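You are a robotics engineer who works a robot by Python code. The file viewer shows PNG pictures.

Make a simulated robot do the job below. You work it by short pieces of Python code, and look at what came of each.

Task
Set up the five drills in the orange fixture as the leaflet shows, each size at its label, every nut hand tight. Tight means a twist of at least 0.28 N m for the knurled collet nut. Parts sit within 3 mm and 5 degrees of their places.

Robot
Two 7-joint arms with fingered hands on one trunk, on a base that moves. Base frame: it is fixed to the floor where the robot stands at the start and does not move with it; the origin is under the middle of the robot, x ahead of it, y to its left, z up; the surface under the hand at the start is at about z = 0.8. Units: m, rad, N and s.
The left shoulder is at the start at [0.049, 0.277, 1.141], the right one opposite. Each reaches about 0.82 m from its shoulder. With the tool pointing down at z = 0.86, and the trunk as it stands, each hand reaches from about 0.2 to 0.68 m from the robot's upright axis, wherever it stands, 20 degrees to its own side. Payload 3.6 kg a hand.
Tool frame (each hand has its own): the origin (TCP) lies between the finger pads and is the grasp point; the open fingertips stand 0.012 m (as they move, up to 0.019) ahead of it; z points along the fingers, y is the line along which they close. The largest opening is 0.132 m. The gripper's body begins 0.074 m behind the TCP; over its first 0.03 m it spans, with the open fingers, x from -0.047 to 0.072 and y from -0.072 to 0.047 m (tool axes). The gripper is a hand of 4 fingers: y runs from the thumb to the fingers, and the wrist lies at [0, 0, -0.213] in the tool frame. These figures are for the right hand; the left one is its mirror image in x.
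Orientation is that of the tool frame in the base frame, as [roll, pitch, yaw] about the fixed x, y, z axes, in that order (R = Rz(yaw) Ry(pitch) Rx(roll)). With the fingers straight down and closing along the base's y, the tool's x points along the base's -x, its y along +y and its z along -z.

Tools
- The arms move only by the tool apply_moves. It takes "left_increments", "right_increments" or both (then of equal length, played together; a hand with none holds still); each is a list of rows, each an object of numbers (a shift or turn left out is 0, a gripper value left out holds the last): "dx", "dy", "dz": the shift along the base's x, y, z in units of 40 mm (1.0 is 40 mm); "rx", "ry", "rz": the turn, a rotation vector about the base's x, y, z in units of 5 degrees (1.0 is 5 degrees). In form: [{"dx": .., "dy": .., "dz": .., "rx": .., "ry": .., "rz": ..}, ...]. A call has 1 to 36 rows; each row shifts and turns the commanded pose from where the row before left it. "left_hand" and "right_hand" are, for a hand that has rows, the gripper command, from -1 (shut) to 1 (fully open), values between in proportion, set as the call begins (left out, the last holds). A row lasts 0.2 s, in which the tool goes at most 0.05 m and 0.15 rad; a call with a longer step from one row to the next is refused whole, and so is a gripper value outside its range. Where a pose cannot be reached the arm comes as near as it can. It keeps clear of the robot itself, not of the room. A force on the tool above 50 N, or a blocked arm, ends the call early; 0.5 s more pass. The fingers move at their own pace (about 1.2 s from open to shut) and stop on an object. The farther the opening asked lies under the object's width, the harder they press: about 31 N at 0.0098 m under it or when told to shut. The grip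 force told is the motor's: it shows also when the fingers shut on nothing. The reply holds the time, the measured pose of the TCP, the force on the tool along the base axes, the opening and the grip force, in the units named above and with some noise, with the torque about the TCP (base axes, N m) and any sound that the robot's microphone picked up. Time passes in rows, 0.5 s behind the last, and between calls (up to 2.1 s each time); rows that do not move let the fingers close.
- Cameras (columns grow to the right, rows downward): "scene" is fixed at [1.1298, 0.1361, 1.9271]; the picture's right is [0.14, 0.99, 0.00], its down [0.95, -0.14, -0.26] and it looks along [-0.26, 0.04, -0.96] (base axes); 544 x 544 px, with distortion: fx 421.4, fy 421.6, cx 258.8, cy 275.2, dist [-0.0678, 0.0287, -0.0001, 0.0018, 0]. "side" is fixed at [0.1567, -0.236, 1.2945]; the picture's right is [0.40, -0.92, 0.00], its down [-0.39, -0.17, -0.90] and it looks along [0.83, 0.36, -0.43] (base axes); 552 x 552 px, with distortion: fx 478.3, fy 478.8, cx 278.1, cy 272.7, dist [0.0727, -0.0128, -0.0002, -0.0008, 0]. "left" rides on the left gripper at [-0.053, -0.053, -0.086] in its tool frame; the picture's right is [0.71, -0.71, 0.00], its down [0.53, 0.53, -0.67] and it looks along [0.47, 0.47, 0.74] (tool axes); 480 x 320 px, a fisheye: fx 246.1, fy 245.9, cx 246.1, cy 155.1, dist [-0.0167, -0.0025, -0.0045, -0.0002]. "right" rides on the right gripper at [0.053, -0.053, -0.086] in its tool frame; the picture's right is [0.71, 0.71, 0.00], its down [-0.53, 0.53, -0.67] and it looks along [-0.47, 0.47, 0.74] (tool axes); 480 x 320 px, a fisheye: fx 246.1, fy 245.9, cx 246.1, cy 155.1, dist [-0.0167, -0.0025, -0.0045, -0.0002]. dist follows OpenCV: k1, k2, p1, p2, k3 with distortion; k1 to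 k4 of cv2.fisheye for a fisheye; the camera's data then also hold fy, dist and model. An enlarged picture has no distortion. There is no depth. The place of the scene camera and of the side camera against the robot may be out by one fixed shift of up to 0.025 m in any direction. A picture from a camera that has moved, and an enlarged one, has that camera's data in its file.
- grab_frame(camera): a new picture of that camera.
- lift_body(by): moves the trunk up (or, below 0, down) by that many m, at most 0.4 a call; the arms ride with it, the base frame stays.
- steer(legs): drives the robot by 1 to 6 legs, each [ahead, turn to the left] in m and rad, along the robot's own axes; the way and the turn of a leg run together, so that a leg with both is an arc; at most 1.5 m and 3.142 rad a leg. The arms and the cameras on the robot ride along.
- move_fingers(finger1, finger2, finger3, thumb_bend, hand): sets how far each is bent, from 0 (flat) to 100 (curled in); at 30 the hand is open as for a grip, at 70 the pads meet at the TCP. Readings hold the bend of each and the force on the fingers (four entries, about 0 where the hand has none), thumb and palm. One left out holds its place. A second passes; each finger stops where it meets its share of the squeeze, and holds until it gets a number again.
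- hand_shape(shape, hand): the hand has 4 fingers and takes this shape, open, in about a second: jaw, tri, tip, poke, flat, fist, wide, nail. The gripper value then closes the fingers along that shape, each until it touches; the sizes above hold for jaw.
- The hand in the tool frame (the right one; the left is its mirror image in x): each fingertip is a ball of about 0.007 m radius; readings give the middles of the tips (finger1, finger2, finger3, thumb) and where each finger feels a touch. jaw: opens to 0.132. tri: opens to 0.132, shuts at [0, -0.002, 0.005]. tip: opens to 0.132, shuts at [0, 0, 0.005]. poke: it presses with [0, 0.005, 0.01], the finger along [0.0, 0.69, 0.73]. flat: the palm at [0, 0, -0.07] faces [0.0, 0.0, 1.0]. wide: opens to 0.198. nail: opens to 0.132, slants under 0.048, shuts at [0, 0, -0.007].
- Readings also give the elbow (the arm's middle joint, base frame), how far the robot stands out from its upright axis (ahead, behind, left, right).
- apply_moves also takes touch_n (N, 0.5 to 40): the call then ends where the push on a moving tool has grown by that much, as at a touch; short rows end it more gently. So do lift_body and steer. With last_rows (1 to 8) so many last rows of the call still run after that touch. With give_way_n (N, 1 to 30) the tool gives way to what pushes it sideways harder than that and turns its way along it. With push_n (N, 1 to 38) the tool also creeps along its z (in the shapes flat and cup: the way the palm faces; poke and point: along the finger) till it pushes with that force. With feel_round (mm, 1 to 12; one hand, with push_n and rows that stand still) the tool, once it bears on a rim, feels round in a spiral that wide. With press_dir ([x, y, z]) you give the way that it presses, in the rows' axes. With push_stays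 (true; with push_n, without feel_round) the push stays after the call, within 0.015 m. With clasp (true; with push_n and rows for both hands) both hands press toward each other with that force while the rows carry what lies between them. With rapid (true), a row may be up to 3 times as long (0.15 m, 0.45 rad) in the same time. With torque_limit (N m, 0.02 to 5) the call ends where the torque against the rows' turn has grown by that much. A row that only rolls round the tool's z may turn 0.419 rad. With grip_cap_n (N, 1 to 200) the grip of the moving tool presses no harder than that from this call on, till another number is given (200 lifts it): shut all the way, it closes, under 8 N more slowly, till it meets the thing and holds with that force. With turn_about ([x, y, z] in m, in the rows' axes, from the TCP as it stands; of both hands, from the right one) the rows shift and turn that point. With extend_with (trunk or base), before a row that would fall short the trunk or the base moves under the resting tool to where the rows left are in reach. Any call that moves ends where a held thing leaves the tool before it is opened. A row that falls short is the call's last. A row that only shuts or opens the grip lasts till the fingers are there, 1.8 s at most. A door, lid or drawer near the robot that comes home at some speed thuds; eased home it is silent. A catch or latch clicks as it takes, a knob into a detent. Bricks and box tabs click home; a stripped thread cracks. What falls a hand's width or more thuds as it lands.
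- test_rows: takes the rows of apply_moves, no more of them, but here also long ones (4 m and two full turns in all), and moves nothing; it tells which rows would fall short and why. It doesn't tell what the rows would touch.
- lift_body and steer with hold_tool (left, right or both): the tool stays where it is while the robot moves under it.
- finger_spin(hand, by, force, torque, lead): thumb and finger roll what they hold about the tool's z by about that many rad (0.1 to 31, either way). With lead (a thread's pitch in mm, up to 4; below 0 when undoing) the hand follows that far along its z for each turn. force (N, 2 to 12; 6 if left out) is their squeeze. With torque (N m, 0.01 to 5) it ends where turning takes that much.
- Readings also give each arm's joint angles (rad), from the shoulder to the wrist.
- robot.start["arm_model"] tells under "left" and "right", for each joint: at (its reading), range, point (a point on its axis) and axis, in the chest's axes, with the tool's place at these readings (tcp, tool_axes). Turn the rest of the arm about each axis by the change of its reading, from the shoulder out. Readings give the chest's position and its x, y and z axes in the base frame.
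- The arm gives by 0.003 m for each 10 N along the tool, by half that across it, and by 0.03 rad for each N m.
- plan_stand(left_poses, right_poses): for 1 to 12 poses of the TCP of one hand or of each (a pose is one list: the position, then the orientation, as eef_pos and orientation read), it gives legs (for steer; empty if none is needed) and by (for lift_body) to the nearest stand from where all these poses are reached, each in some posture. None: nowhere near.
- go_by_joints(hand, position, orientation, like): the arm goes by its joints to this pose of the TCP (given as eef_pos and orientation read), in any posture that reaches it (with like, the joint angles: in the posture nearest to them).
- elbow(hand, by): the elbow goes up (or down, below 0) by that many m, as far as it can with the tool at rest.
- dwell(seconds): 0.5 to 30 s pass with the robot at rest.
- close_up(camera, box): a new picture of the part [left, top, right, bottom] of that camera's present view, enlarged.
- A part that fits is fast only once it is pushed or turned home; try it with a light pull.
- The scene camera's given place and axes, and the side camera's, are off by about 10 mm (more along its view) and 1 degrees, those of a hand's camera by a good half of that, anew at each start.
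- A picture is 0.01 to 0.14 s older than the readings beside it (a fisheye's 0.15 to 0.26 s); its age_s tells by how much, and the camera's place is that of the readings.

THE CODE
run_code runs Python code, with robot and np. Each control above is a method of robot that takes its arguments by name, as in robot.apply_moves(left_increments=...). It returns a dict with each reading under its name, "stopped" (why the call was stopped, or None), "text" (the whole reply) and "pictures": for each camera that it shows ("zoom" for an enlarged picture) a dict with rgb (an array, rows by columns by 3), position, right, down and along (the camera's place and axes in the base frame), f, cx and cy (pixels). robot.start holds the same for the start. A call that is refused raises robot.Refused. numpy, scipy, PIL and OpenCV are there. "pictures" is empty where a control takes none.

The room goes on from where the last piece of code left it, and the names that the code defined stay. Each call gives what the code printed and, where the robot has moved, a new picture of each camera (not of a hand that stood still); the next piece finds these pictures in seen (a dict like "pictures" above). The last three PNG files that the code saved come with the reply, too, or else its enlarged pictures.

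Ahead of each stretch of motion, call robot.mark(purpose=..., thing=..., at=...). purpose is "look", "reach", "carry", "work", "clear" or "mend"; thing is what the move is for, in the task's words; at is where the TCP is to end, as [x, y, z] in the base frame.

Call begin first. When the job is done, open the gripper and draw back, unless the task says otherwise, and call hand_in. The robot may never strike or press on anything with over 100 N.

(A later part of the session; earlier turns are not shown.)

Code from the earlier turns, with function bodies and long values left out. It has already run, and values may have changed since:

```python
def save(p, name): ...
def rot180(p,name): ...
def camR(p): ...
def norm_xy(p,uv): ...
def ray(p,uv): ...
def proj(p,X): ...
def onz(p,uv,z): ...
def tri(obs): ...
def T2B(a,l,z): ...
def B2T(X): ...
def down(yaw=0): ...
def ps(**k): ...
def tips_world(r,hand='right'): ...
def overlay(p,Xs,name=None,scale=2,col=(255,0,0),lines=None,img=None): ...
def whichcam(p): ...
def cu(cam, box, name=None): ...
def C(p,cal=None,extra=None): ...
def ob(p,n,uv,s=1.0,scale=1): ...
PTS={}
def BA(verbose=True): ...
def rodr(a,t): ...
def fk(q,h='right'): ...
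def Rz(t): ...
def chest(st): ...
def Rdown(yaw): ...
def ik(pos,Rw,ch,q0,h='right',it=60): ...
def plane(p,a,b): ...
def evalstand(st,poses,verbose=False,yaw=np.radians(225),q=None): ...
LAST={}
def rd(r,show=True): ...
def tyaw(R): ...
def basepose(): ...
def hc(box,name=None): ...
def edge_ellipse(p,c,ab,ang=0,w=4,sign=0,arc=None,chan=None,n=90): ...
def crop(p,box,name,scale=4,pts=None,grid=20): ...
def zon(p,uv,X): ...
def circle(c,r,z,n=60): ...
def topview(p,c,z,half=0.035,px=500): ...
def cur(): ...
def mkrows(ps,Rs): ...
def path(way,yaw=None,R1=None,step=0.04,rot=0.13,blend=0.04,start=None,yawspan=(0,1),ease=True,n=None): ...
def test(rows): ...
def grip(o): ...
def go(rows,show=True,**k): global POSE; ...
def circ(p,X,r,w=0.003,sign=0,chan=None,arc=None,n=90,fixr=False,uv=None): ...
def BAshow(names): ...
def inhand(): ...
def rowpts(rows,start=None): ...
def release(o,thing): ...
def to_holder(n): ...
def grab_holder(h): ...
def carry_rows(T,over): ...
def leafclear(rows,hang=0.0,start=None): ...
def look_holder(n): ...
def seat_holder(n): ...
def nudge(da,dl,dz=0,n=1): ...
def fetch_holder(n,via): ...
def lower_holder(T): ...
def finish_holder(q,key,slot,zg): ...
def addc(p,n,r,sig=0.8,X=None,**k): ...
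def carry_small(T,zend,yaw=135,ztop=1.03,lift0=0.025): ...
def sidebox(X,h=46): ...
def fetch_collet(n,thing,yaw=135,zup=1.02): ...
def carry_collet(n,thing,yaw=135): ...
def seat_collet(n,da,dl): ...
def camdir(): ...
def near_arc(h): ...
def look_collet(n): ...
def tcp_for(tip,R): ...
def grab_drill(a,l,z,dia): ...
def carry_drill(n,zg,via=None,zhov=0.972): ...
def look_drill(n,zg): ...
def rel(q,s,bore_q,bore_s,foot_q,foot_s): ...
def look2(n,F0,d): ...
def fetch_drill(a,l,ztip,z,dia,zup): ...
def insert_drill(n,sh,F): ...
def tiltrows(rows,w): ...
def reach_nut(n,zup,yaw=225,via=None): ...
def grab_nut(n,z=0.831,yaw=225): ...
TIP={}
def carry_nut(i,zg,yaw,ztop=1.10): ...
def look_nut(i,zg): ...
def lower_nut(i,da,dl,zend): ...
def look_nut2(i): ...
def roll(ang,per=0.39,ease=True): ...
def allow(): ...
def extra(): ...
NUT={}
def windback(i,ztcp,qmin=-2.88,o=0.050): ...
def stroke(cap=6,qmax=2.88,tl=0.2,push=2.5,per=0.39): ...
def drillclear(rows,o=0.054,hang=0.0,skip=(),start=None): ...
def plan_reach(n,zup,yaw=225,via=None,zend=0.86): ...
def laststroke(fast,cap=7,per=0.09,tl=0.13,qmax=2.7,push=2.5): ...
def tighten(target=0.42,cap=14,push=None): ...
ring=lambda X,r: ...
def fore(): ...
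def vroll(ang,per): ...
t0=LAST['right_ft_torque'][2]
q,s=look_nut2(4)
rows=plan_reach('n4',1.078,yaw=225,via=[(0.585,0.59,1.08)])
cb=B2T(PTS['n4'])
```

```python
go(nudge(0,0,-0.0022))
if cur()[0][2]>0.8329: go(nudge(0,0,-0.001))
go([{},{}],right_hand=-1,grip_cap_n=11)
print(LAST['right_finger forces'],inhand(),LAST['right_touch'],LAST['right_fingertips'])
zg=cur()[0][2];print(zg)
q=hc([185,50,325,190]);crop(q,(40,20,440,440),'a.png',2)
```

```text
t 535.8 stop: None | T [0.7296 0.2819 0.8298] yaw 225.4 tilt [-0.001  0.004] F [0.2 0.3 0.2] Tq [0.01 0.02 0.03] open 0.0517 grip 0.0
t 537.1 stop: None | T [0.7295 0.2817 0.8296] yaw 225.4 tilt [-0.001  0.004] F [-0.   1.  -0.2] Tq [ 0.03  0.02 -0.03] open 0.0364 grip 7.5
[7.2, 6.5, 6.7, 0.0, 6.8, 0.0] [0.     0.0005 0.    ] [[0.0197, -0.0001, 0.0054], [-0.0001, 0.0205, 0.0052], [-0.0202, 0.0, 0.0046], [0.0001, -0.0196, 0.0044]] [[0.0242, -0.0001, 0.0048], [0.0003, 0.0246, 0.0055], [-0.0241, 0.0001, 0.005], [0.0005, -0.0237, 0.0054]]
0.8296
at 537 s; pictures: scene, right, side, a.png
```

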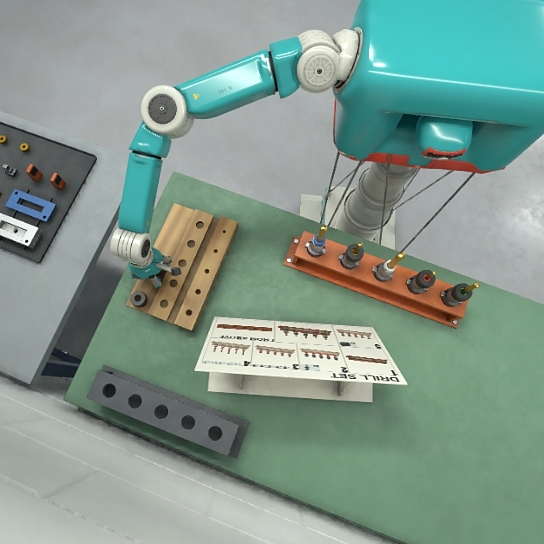

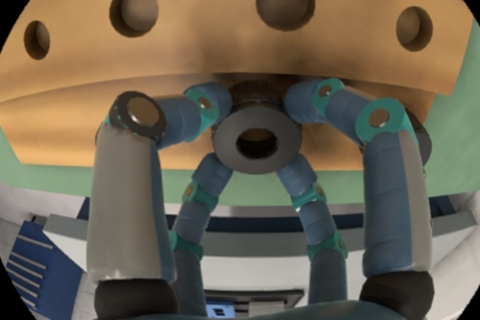

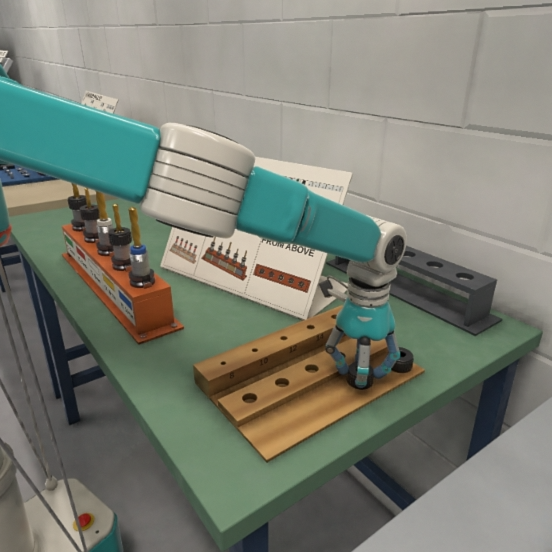

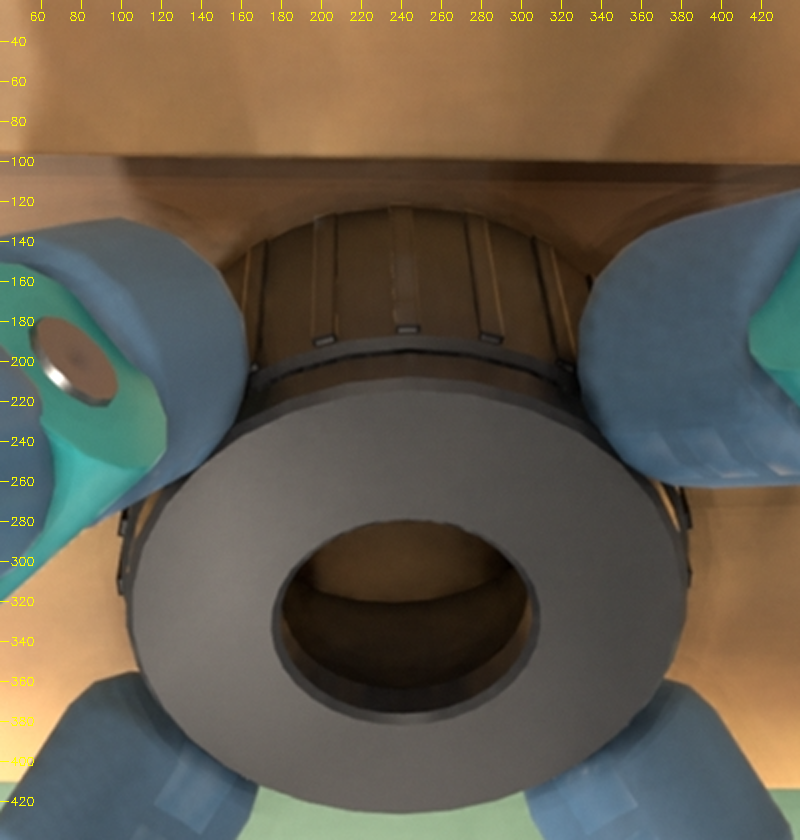

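```python
zg=0.830
rows=carry_nut(5,zg,315,ztop=1.08);dc=drillclear(rows,0.04,zg-0.8075);print(dc);assert min(dc[3],dc[4])>0.015
print(drillclear(rows[:-3],0.04,zg-0.8075))
T=B2T(TIP[5]);robot.mark(purpose='carry',thing='collet nut',at=list(T2B(T[0],T[1],0.968)))
go(rows);fore()
q,s=look_nut(5,zg)
```

```text
24 rows: every row is in reach
right fingertips at the last pose, as now bent (base frame): [[0.787, 0.333, 0.951], [0.817, 0.316, 0.951], [0.799, 0.287, 0.951], [0.77, 0.304, 0.95]]
{1: 0.316, 2: 0.232, 3: 0.139, 4: 0.067, 5: -0.003}
{1: 0.356, 2: 0.273, 3: 0.177, 4: 0.109, 5: 0.035}
t 541.7 stop: None | T [0.5331 0.6634 1.0636] yaw 314.9 tilt [0.003 0.005] F [ 1.5  0.3 -0.5] Tq [ 0.01 -0.    0.01] open 0.0362 grip 11.1
   elbow [0.5691 0.3815 1.2197] forearm axis to tips 0.238 leaf 0.406
nut by fingers [0.5335 0.6638 1.0636] tip [0.5339 0.6634 1.0336] [1.143, 1.091, -0.853, 2.4, -1.478, 1.756, -2.128]
nut hole [0.5322 0.6632 1.0648] 0.008325932678065242 43
at 542 s; pictures: scene, right, side, a.png, b.png
```

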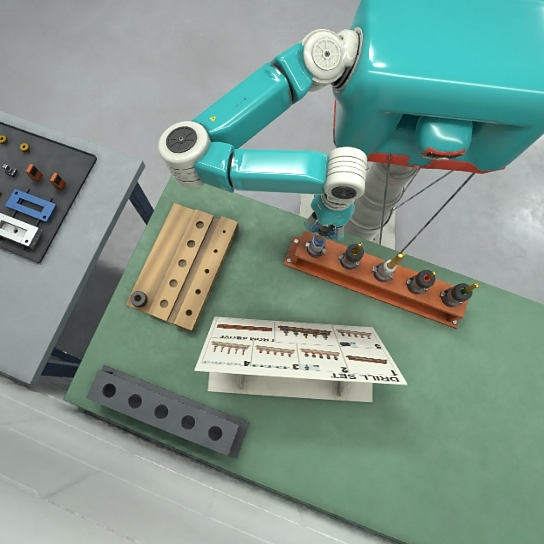

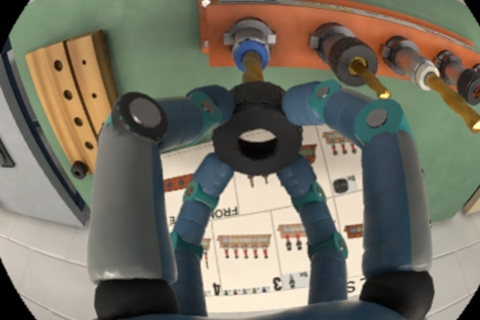

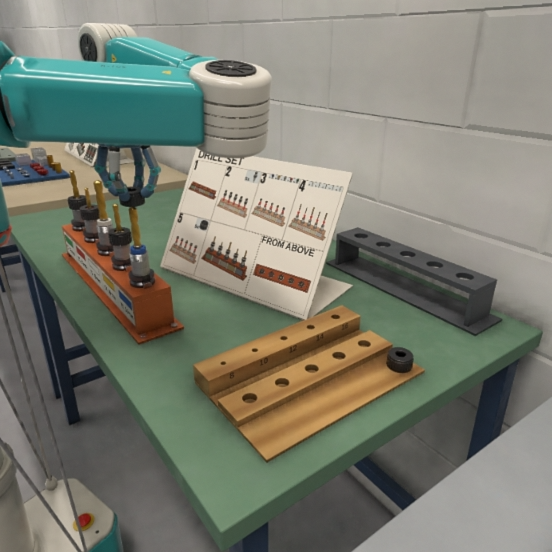

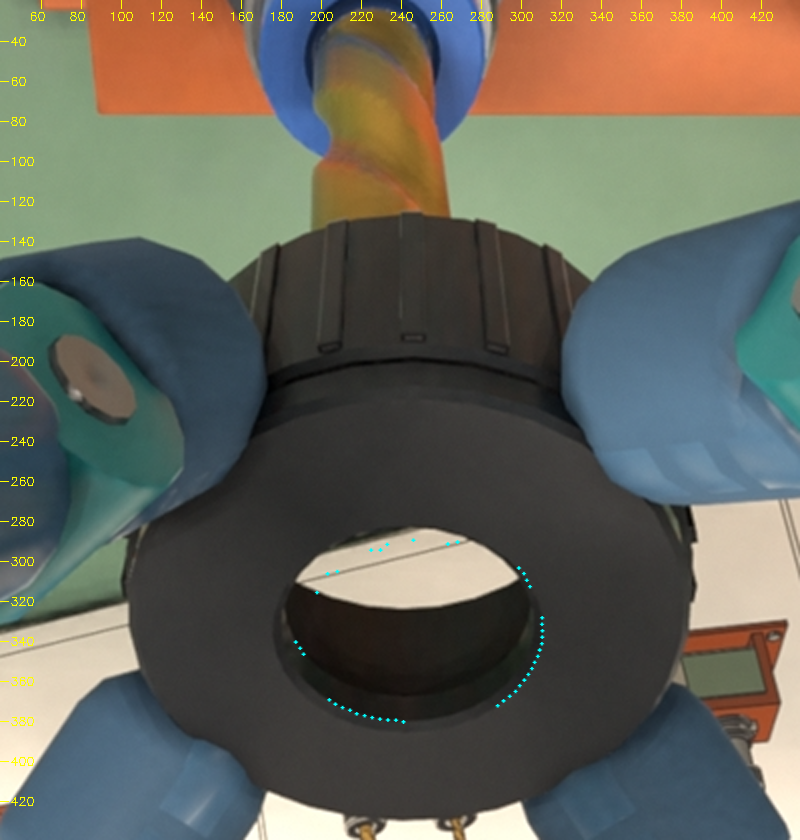

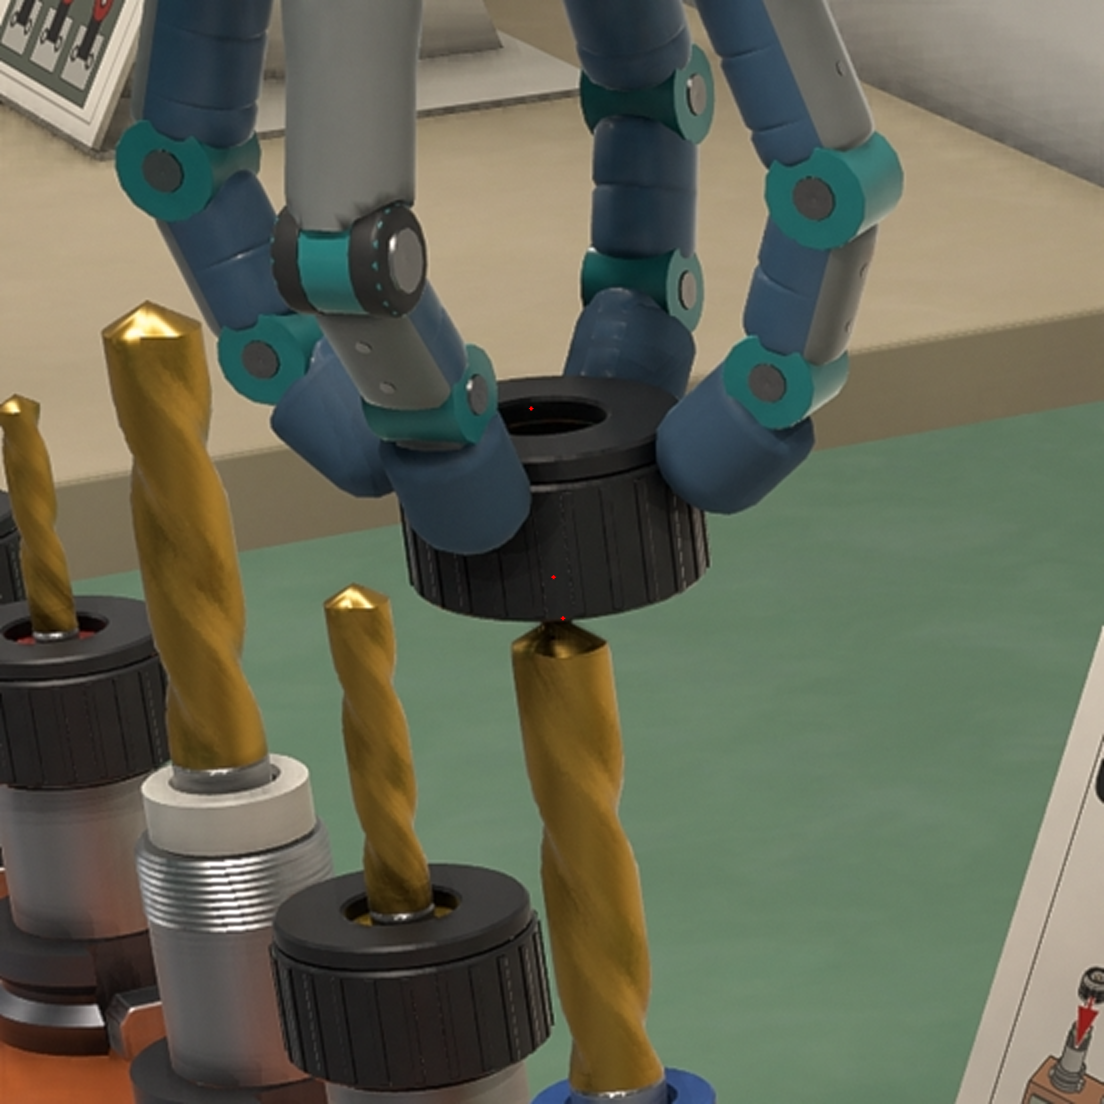

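```python
go(nudge(-0.002,-0.002,-0.004)+nudge(0,0,-0.04,8),touch_n=3)
q=hc([190,45,320,215]);crop(q,(0,0,q['rgb'].shape[1],q['rgb'].shape[0]),'a.png',2)
p,R=cur();s=cu('side',sidebox(p-[0,0,0.02],46));s2=dict(s,rgb=np.clip(255*(s['rgb']/255.)**0.7,0,255).astype(np.uint8));crop(s2,(160,120,400,420),'b.png',4,grid=10)
```

```text
t 544.0 stop: None | T [0.532  0.6605 1.0193] yaw 314.9 tilt [0.001 0.004] F [-0.9 -0.1 -1.6] Tq [-0.02 -0.02 -0.02] open 0.0356 grip 11.3
at 544 s; pictures: scene, right, side, a.png, b.png
```

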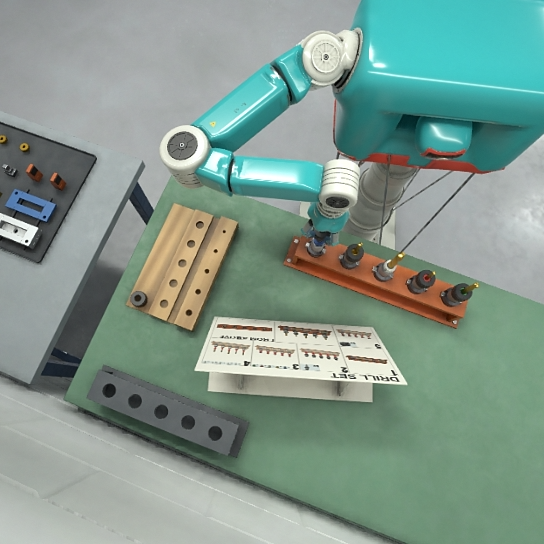

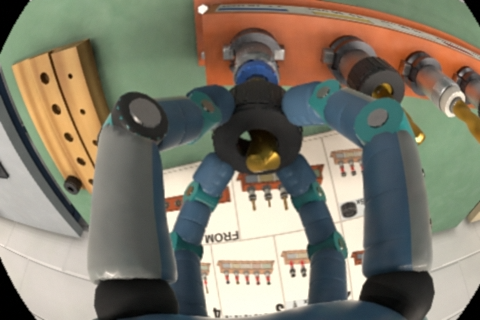

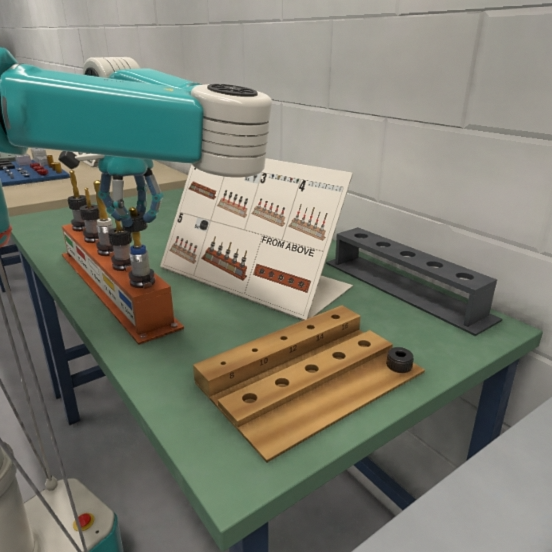

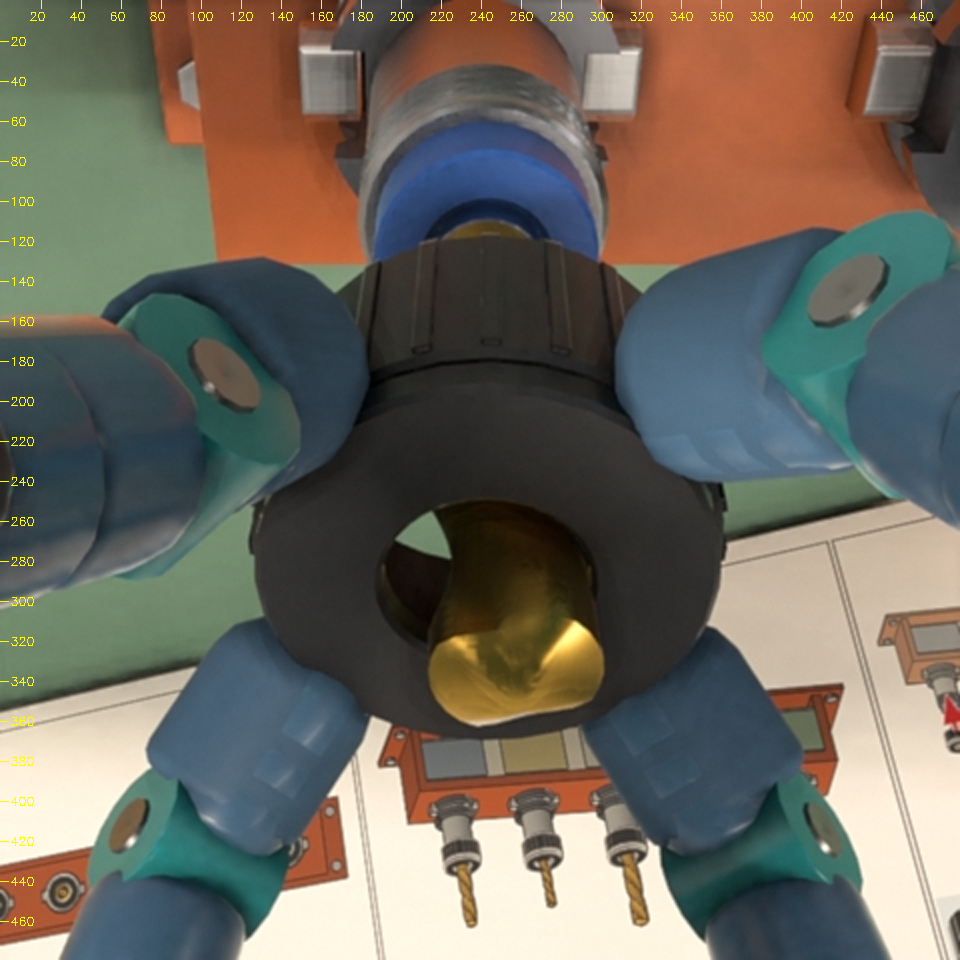

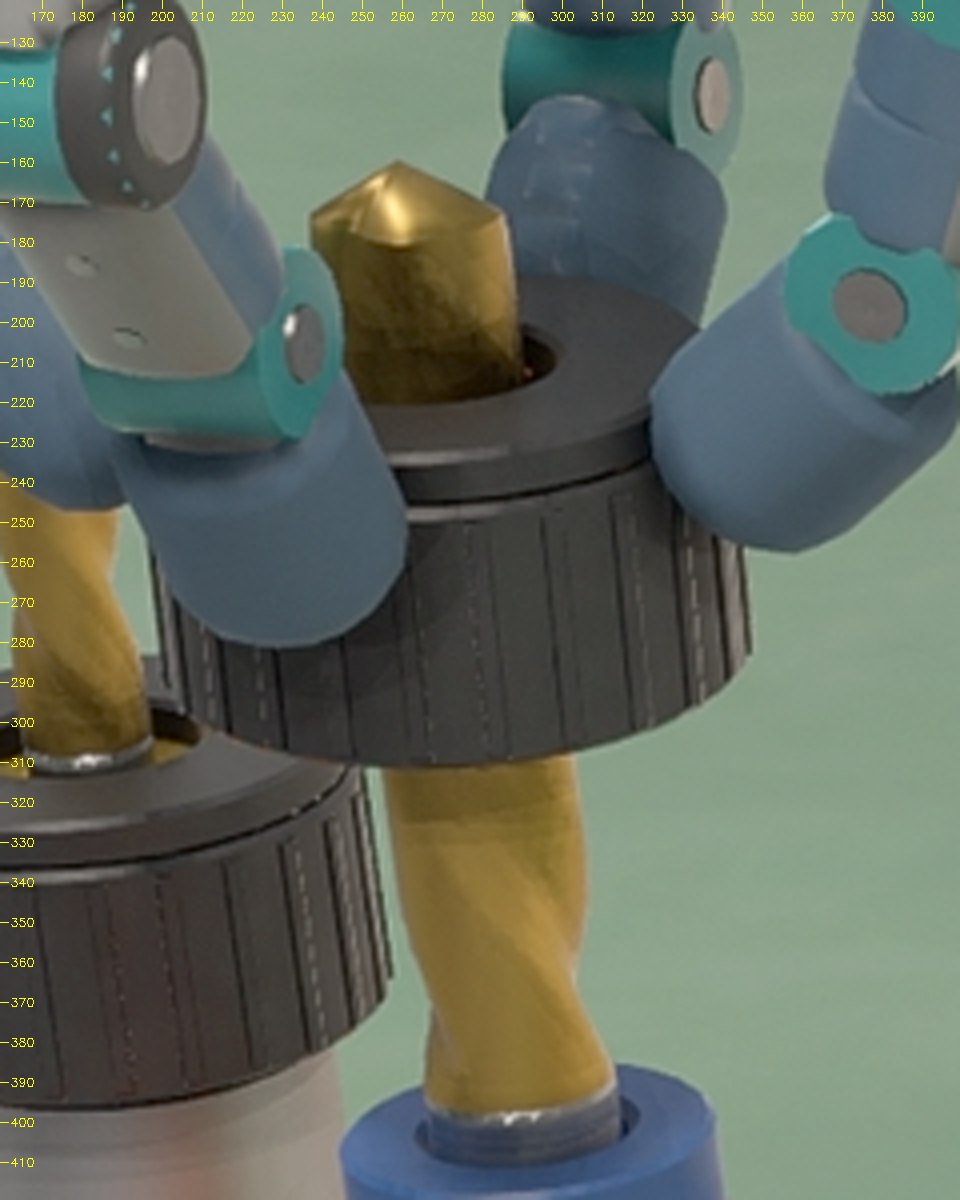

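```python
lower_nut(5,0.0,0.0008,0.9735)
q,s=look_nut2(5)
```

```text
t 546.7 stop: None | T [0.5335 0.6605 0.9742] yaw 314.9 tilt [0.001 0.004] F [ 0.   0.  -0.6] Tq [-0.02  0.01  0.03] open 0.0361 grip 10.9
nut by fingers [0.5336 0.6606 0.9742] mouth [0.5327 0.6624 0.9481]
at 547 s; pictures: scene, right, side, a.png, b.png
```

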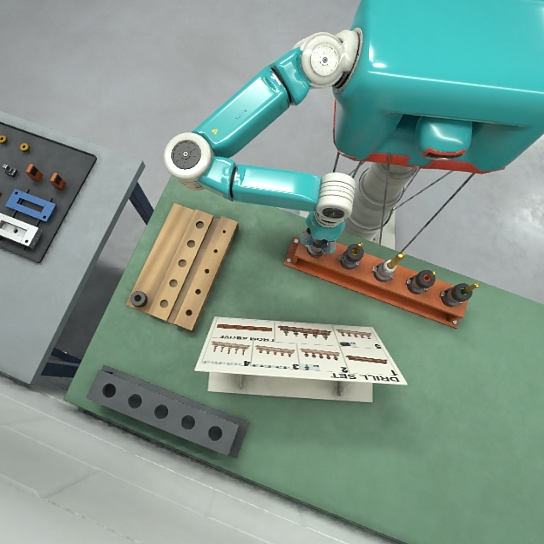

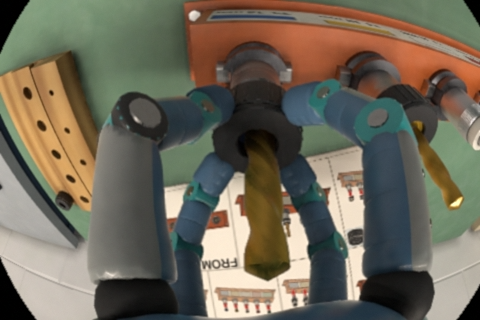

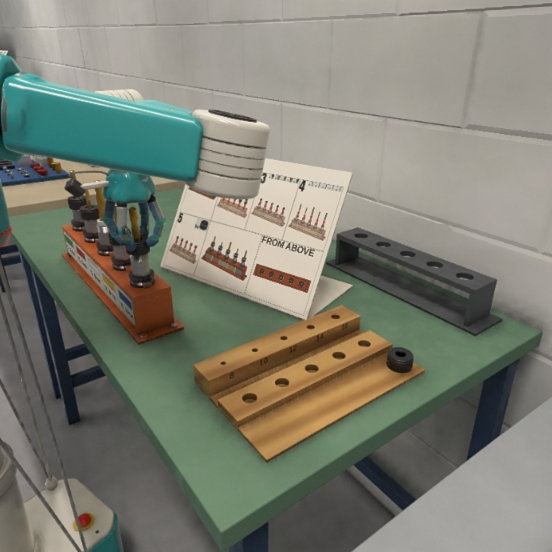

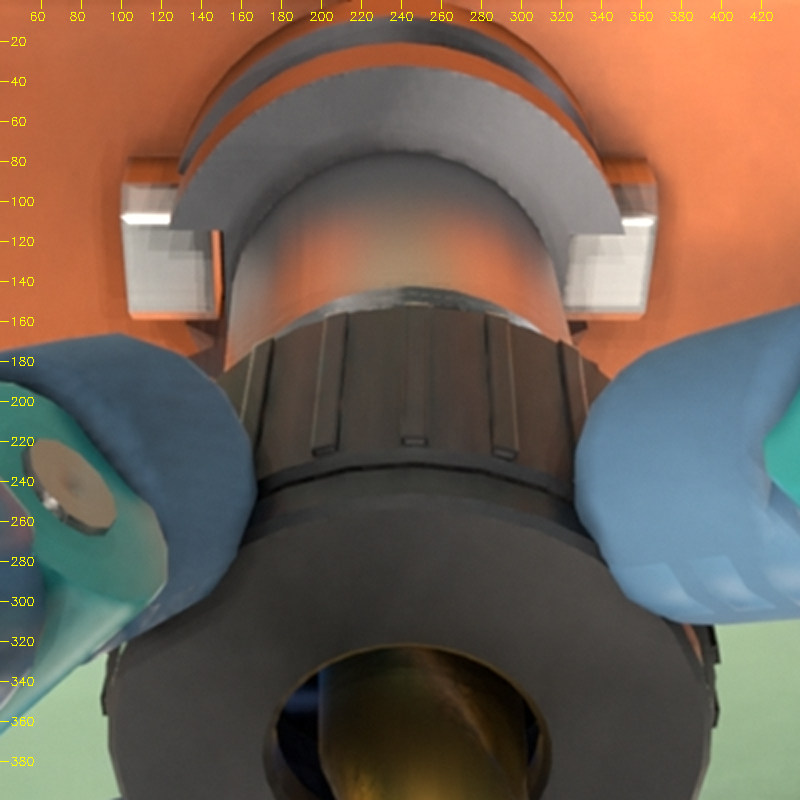

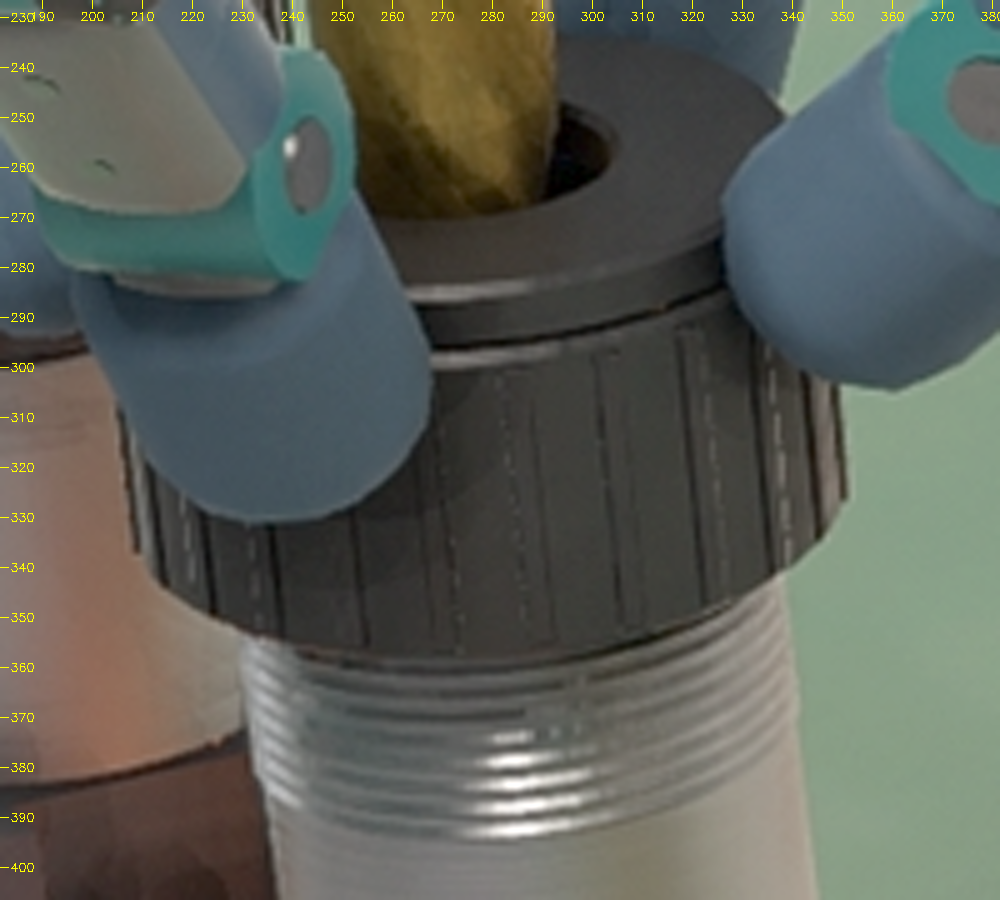

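```python
go(nudge(0.0003,-0.0002,-0.011,7),touch_n=3.5)
top=cur()[0][2]-(zg-0.8312);print('top',top,LAST['right_finger forces'])
if 0.967<top<0.9705:
    robot.mark(purpose='work',thing='collet nut on T5',at=list(T2B(0.533,0.661,0.965)))
    q0=LAST['right_joint angles'][6]
    go(roll(2.88-q0),push_n=5,torque_limit=0.25);extra();fore()
    turns=(LAST['right_joint angles'][6]-q0)/2/np.pi;top=0.969-0.0015*turns;print(turns,top)
q,s=look_nut2(5)
```

```text
t 548.4 stop: stopped in row 6 (right hand): the force on the tool changed by as much as was asked; the commanded pose now lies on the row's line, as far along as the tool got | T [0.5327 0.6614 0.9686] yaw 314.9 tilt [0.004 0.001] F [1.  1.4 0.5] Tq [-0.08 -0.    0.02] open 0.0366 grip 11.2
top 0.9698000000000001 [9.4, 9.9, 9.9, 0.1, 9.1, 0.0]
t 551.9 stop: None | T [0.5335 0.6629 0.965 ] yaw 25.3 tilt [0.002 0.   ] F [0.9 1.1 1.8] Tq [ 0.01 -0.06  0.04] open 0.0366 grip 11.1
     | q7 2.754 fing [9.5, 9.7, 9.6, 0.0, 9.1, 0.1]
   elbow [0.5191 0.3973 1.0624] forearm axis to tips 0.133 leaf 0.363
0.7838380947275845 0.9678242428579086
nut by fingers [0.5334 0.6626 0.965 ] mouth [0.5327 0.6624 0.9481]
at 552 s; pictures: scene, right, side, a.png, b.png
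```

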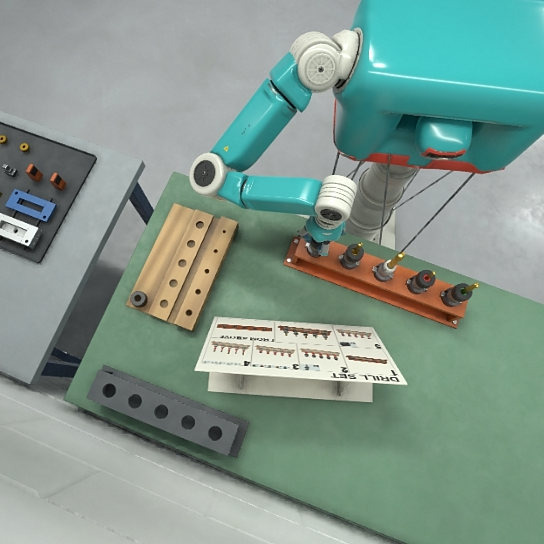

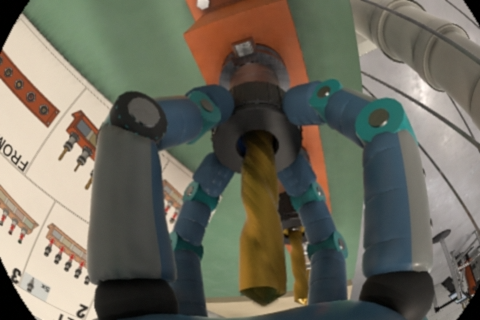

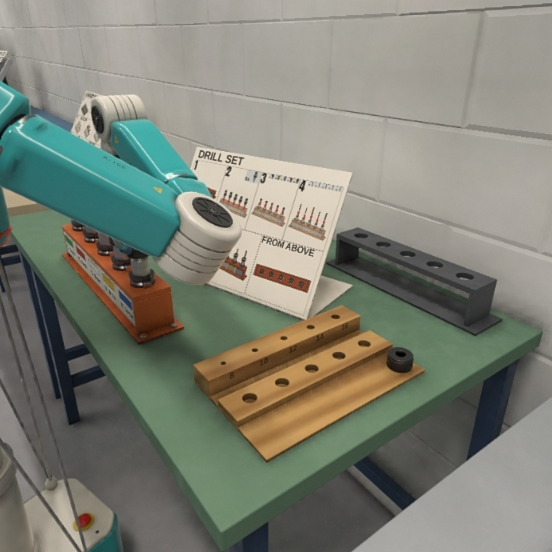

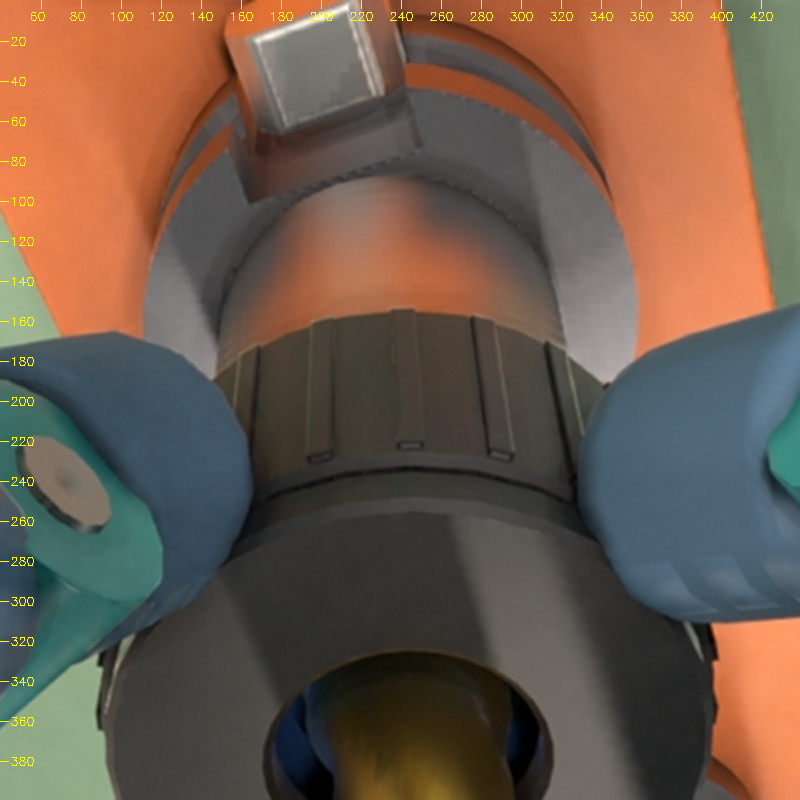

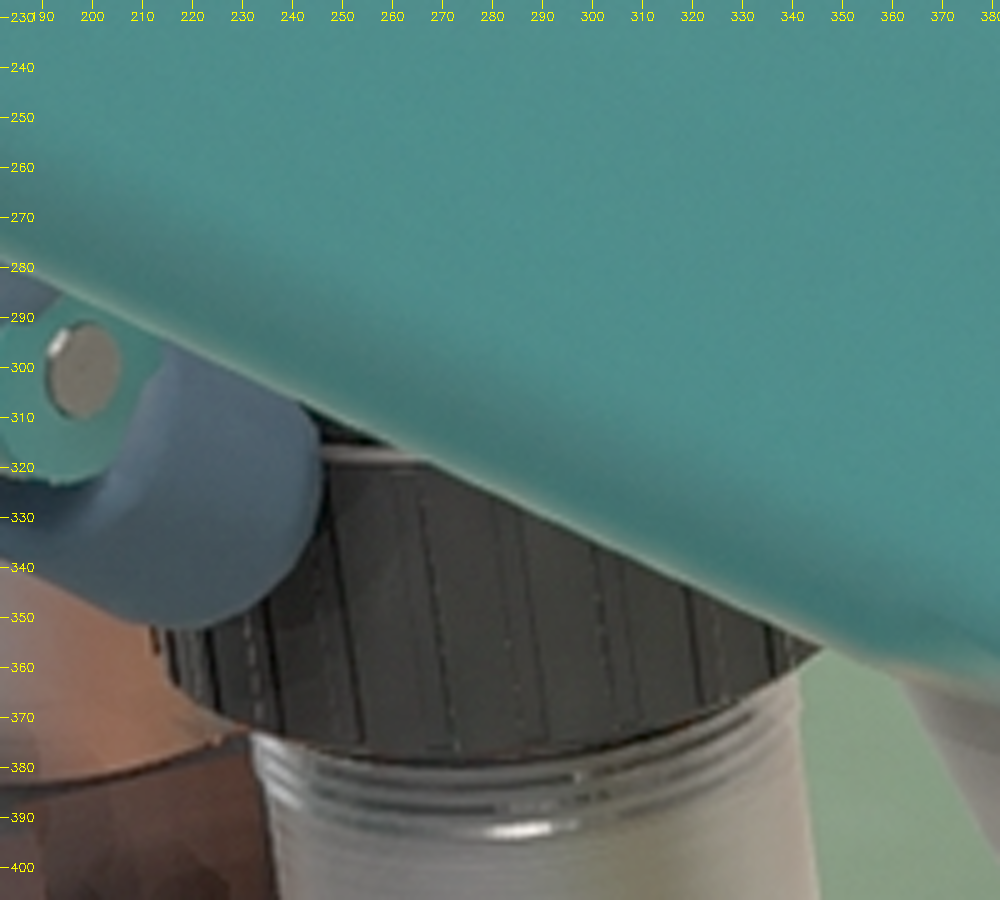

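```python
NUT['off']=np.array([0.0005,-0.0008,0])
def roll(ang,per=0.39,ease=True):
    n=max(1,int(np.ceil(abs(ang)/per)));return [dict(rz=float(-ang/n/np.radians(5))) for i in range(n)]
def windback2(i,ztcp,qmin=-2.88,o=0.050,up=0.002):
    T=B2T(PTS['m%d'%i])+NUT.get('off',0)
    go(nudge(0,0,up),right_hand=grip(o),show=False)
    ang=LAST['right_joint angles'][6]-qmin;c=B2T(cur()[0]);d=np.array([T[0]-c[0],T[1]-c[1],ztcp-c[2]])
    z=cur()[1][:,2];w=np.cross(z,[0,0,-1]);print('   released at',c,'palm',LAST['right_finger forces'][5])
    rows=(tiltrows(nudge(*d),w if np.linalg.norm(w)>0.008 else 0*w) if np.linalg.norm(d)>0.0012 or np.linalg.norm(w)>0.008 else [])+roll(-ang,0.41)
    go(rows)
test(roll(-5.6,0.41))
windback2(5,0.969);assert cur()[0][2]>0.965
t=stroke();turns+=t;top-=0.0015*t;print(turns,top,cur()[0][2]-top);fore()
q,s=look_nut2(5)
```

```text
14 rows: every row is in reach
right fingertips at the last pose, as now bent (base frame): [[0.773, 0.326, 0.96], [0.807, 0.327, 0.959], [0.808, 0.293, 0.961], [0.774, 0.292, 0.96]]
   released at [0.5326 0.661  0.9661] palm 0.1
t 556.2 stop: None | T [0.5331 0.6612 0.9706] yaw 349.2 tilt [ 0.004 -0.   ] F [0.3 0.5 0.8] Tq [0.03 0.01 0.01] open 0.0515 grip 0.0
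   grip [3.1, 4.1, 3.2, 0.1, 3.2, 0.0] [-0.0003  0.0008  0.    ] 0.0359
t 561.4 stop: None | T [0.5319 0.663  0.9686] yaw 27.2 tilt [0.003 0.001] F [ 0.7 -0.   3.4] Tq [ 0.04 -0.    0.  ] open 0.0359 grip 6.4
     | q7 2.791 fing [4.7, 5.8, 5.0, 0.0, 5.1, 0.1]
1.663328310253398 0.9665050075346199 0.002094992465380141
   elbow [0.5403 0.3812 1.1097] forearm axis to tips 0.144 leaf 0.374
nut by fingers [0.5323 0.663  0.9686] mouth [0.5327 0.6624 0.9481]
at 561 s; pictures: scene, side, a.png, b.png
```

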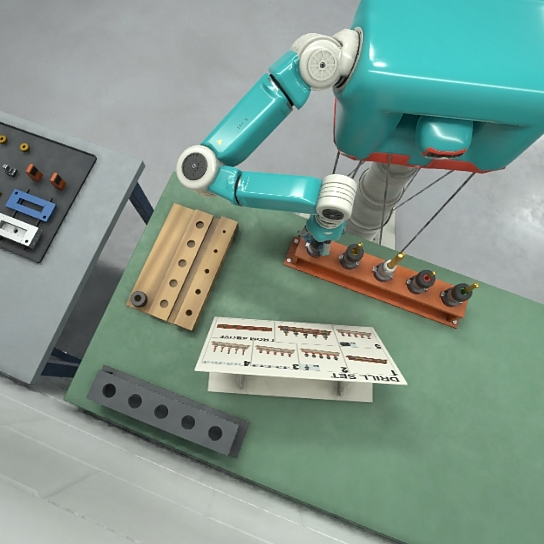

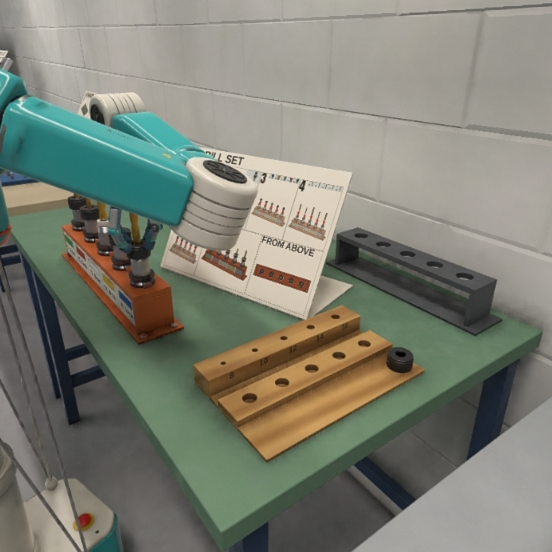

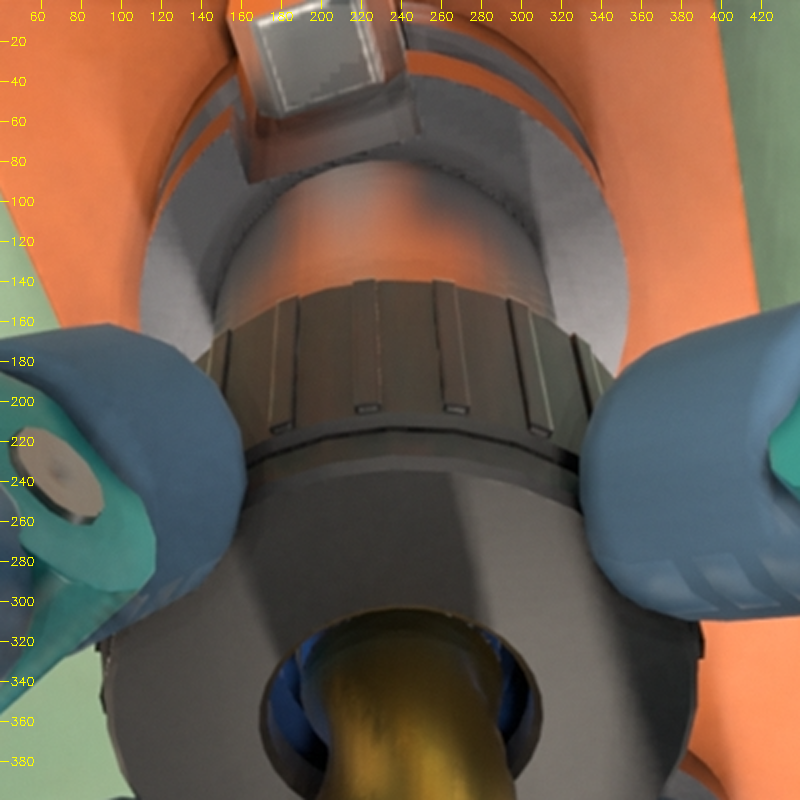

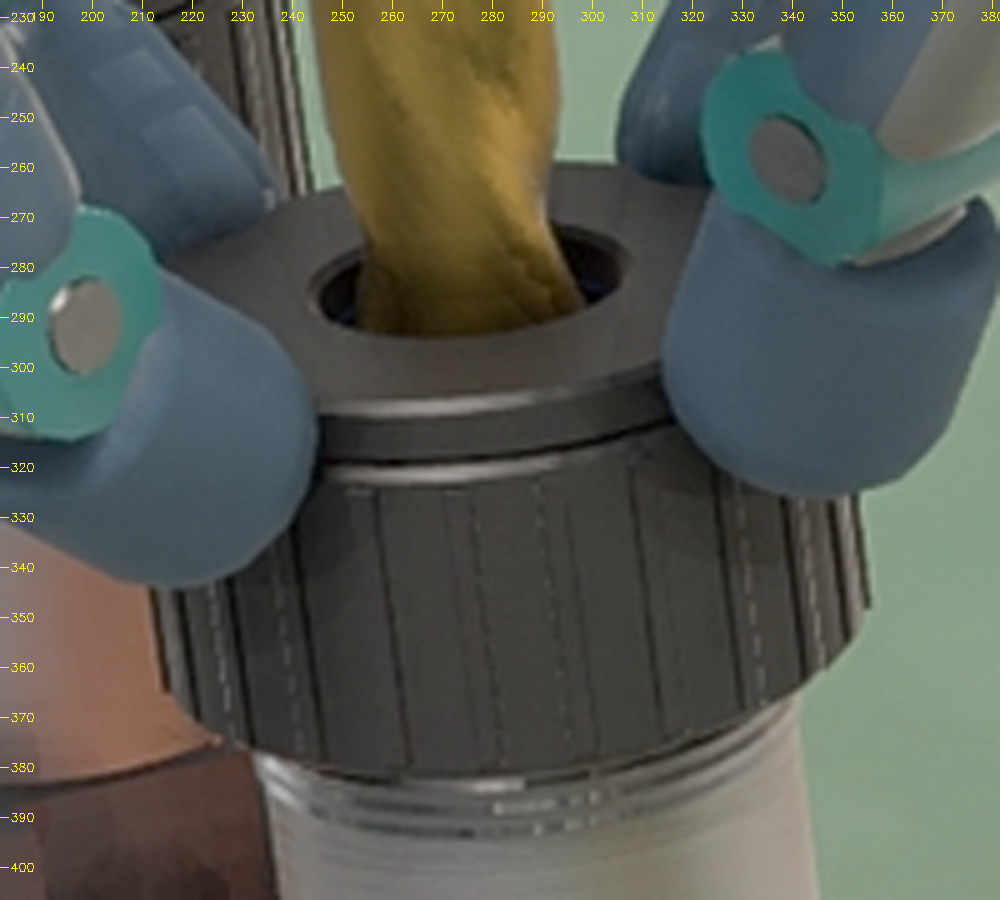

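```python
for z in (0.968,0.9672):
    windback2(5,z,up=0.0005);assert cur()[0][2]>0.9645
    t=stroke();turns+=t;top-=0.0015*t;print(turns,top,cur()[0][2]-top)
    if LAST['stopped'] or LAST['right_finger forces'][5]>0.5: break
q,s=look_nut2(5)
```

```text
released at [0.534  0.6629 0.9675] palm 0.1
t 566.1 stop: None | T [0.5322 0.6612 0.9702] yaw 352.4 tilt [ 0.003 -0.002] F [ 0.4 -0.8  0.6] Tq [-0.02 -0.01  0.  ] open 0.0504 grip 0.1
   grip [2.8, 3.5, 3.3, 0.0, 3.4, 0.0] [-0.0012  0.0014  0.    ] 0.0354
t 571.4 stop: None | T [0.5322 0.6599 0.9665] yaw 27.8 tilt [0.006 0.002] F [ 1.4 -1.8  1.9] Tq [-0.05 -0.04  0.05] open 0.0362 grip 6.4
     | q7 2.772 fing [5.2, 5.3, 5.9, 0.0, 5.6, 0.1]
2.5479114839581523 0.9651781327740627 0.001321867225937301
   released at [0.533  0.6623 0.966 ] palm 0.1
t 576.1 stop: None | T [0.531  0.6617 0.9648] yaw 352.0 tilt [-0.    -0.004] F [-0.5  0.2 -0.6] Tq [ 0.01 -0.   -0.02] open 0.0508 grip 0.0
   grip [3.6, 3.6, 3.9, 0.0, 4.0, 0.1] [0.0001 0.0011 0.    ] 0.0356
t 580.8 stop: None | T [0.5337 0.6601 0.9661] yaw 27.5 tilt [0.005 0.003] F [0.8 0.1 2.1] Tq [0.   0.   0.04] open 0.036 grip 5.7
     | q7 2.777 fing [4.5, 4.4, 5.4, 0.0, 4.7, 0.0]
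3.432335502719815 0.9638514967459202 0.00224850325407977
nut by fingers [0.5334 0.6609 0.9661] mouth [0.5327 0.6624 0.9481]
at 581 s; pictures: scene, right, side, a.png, b.png
```

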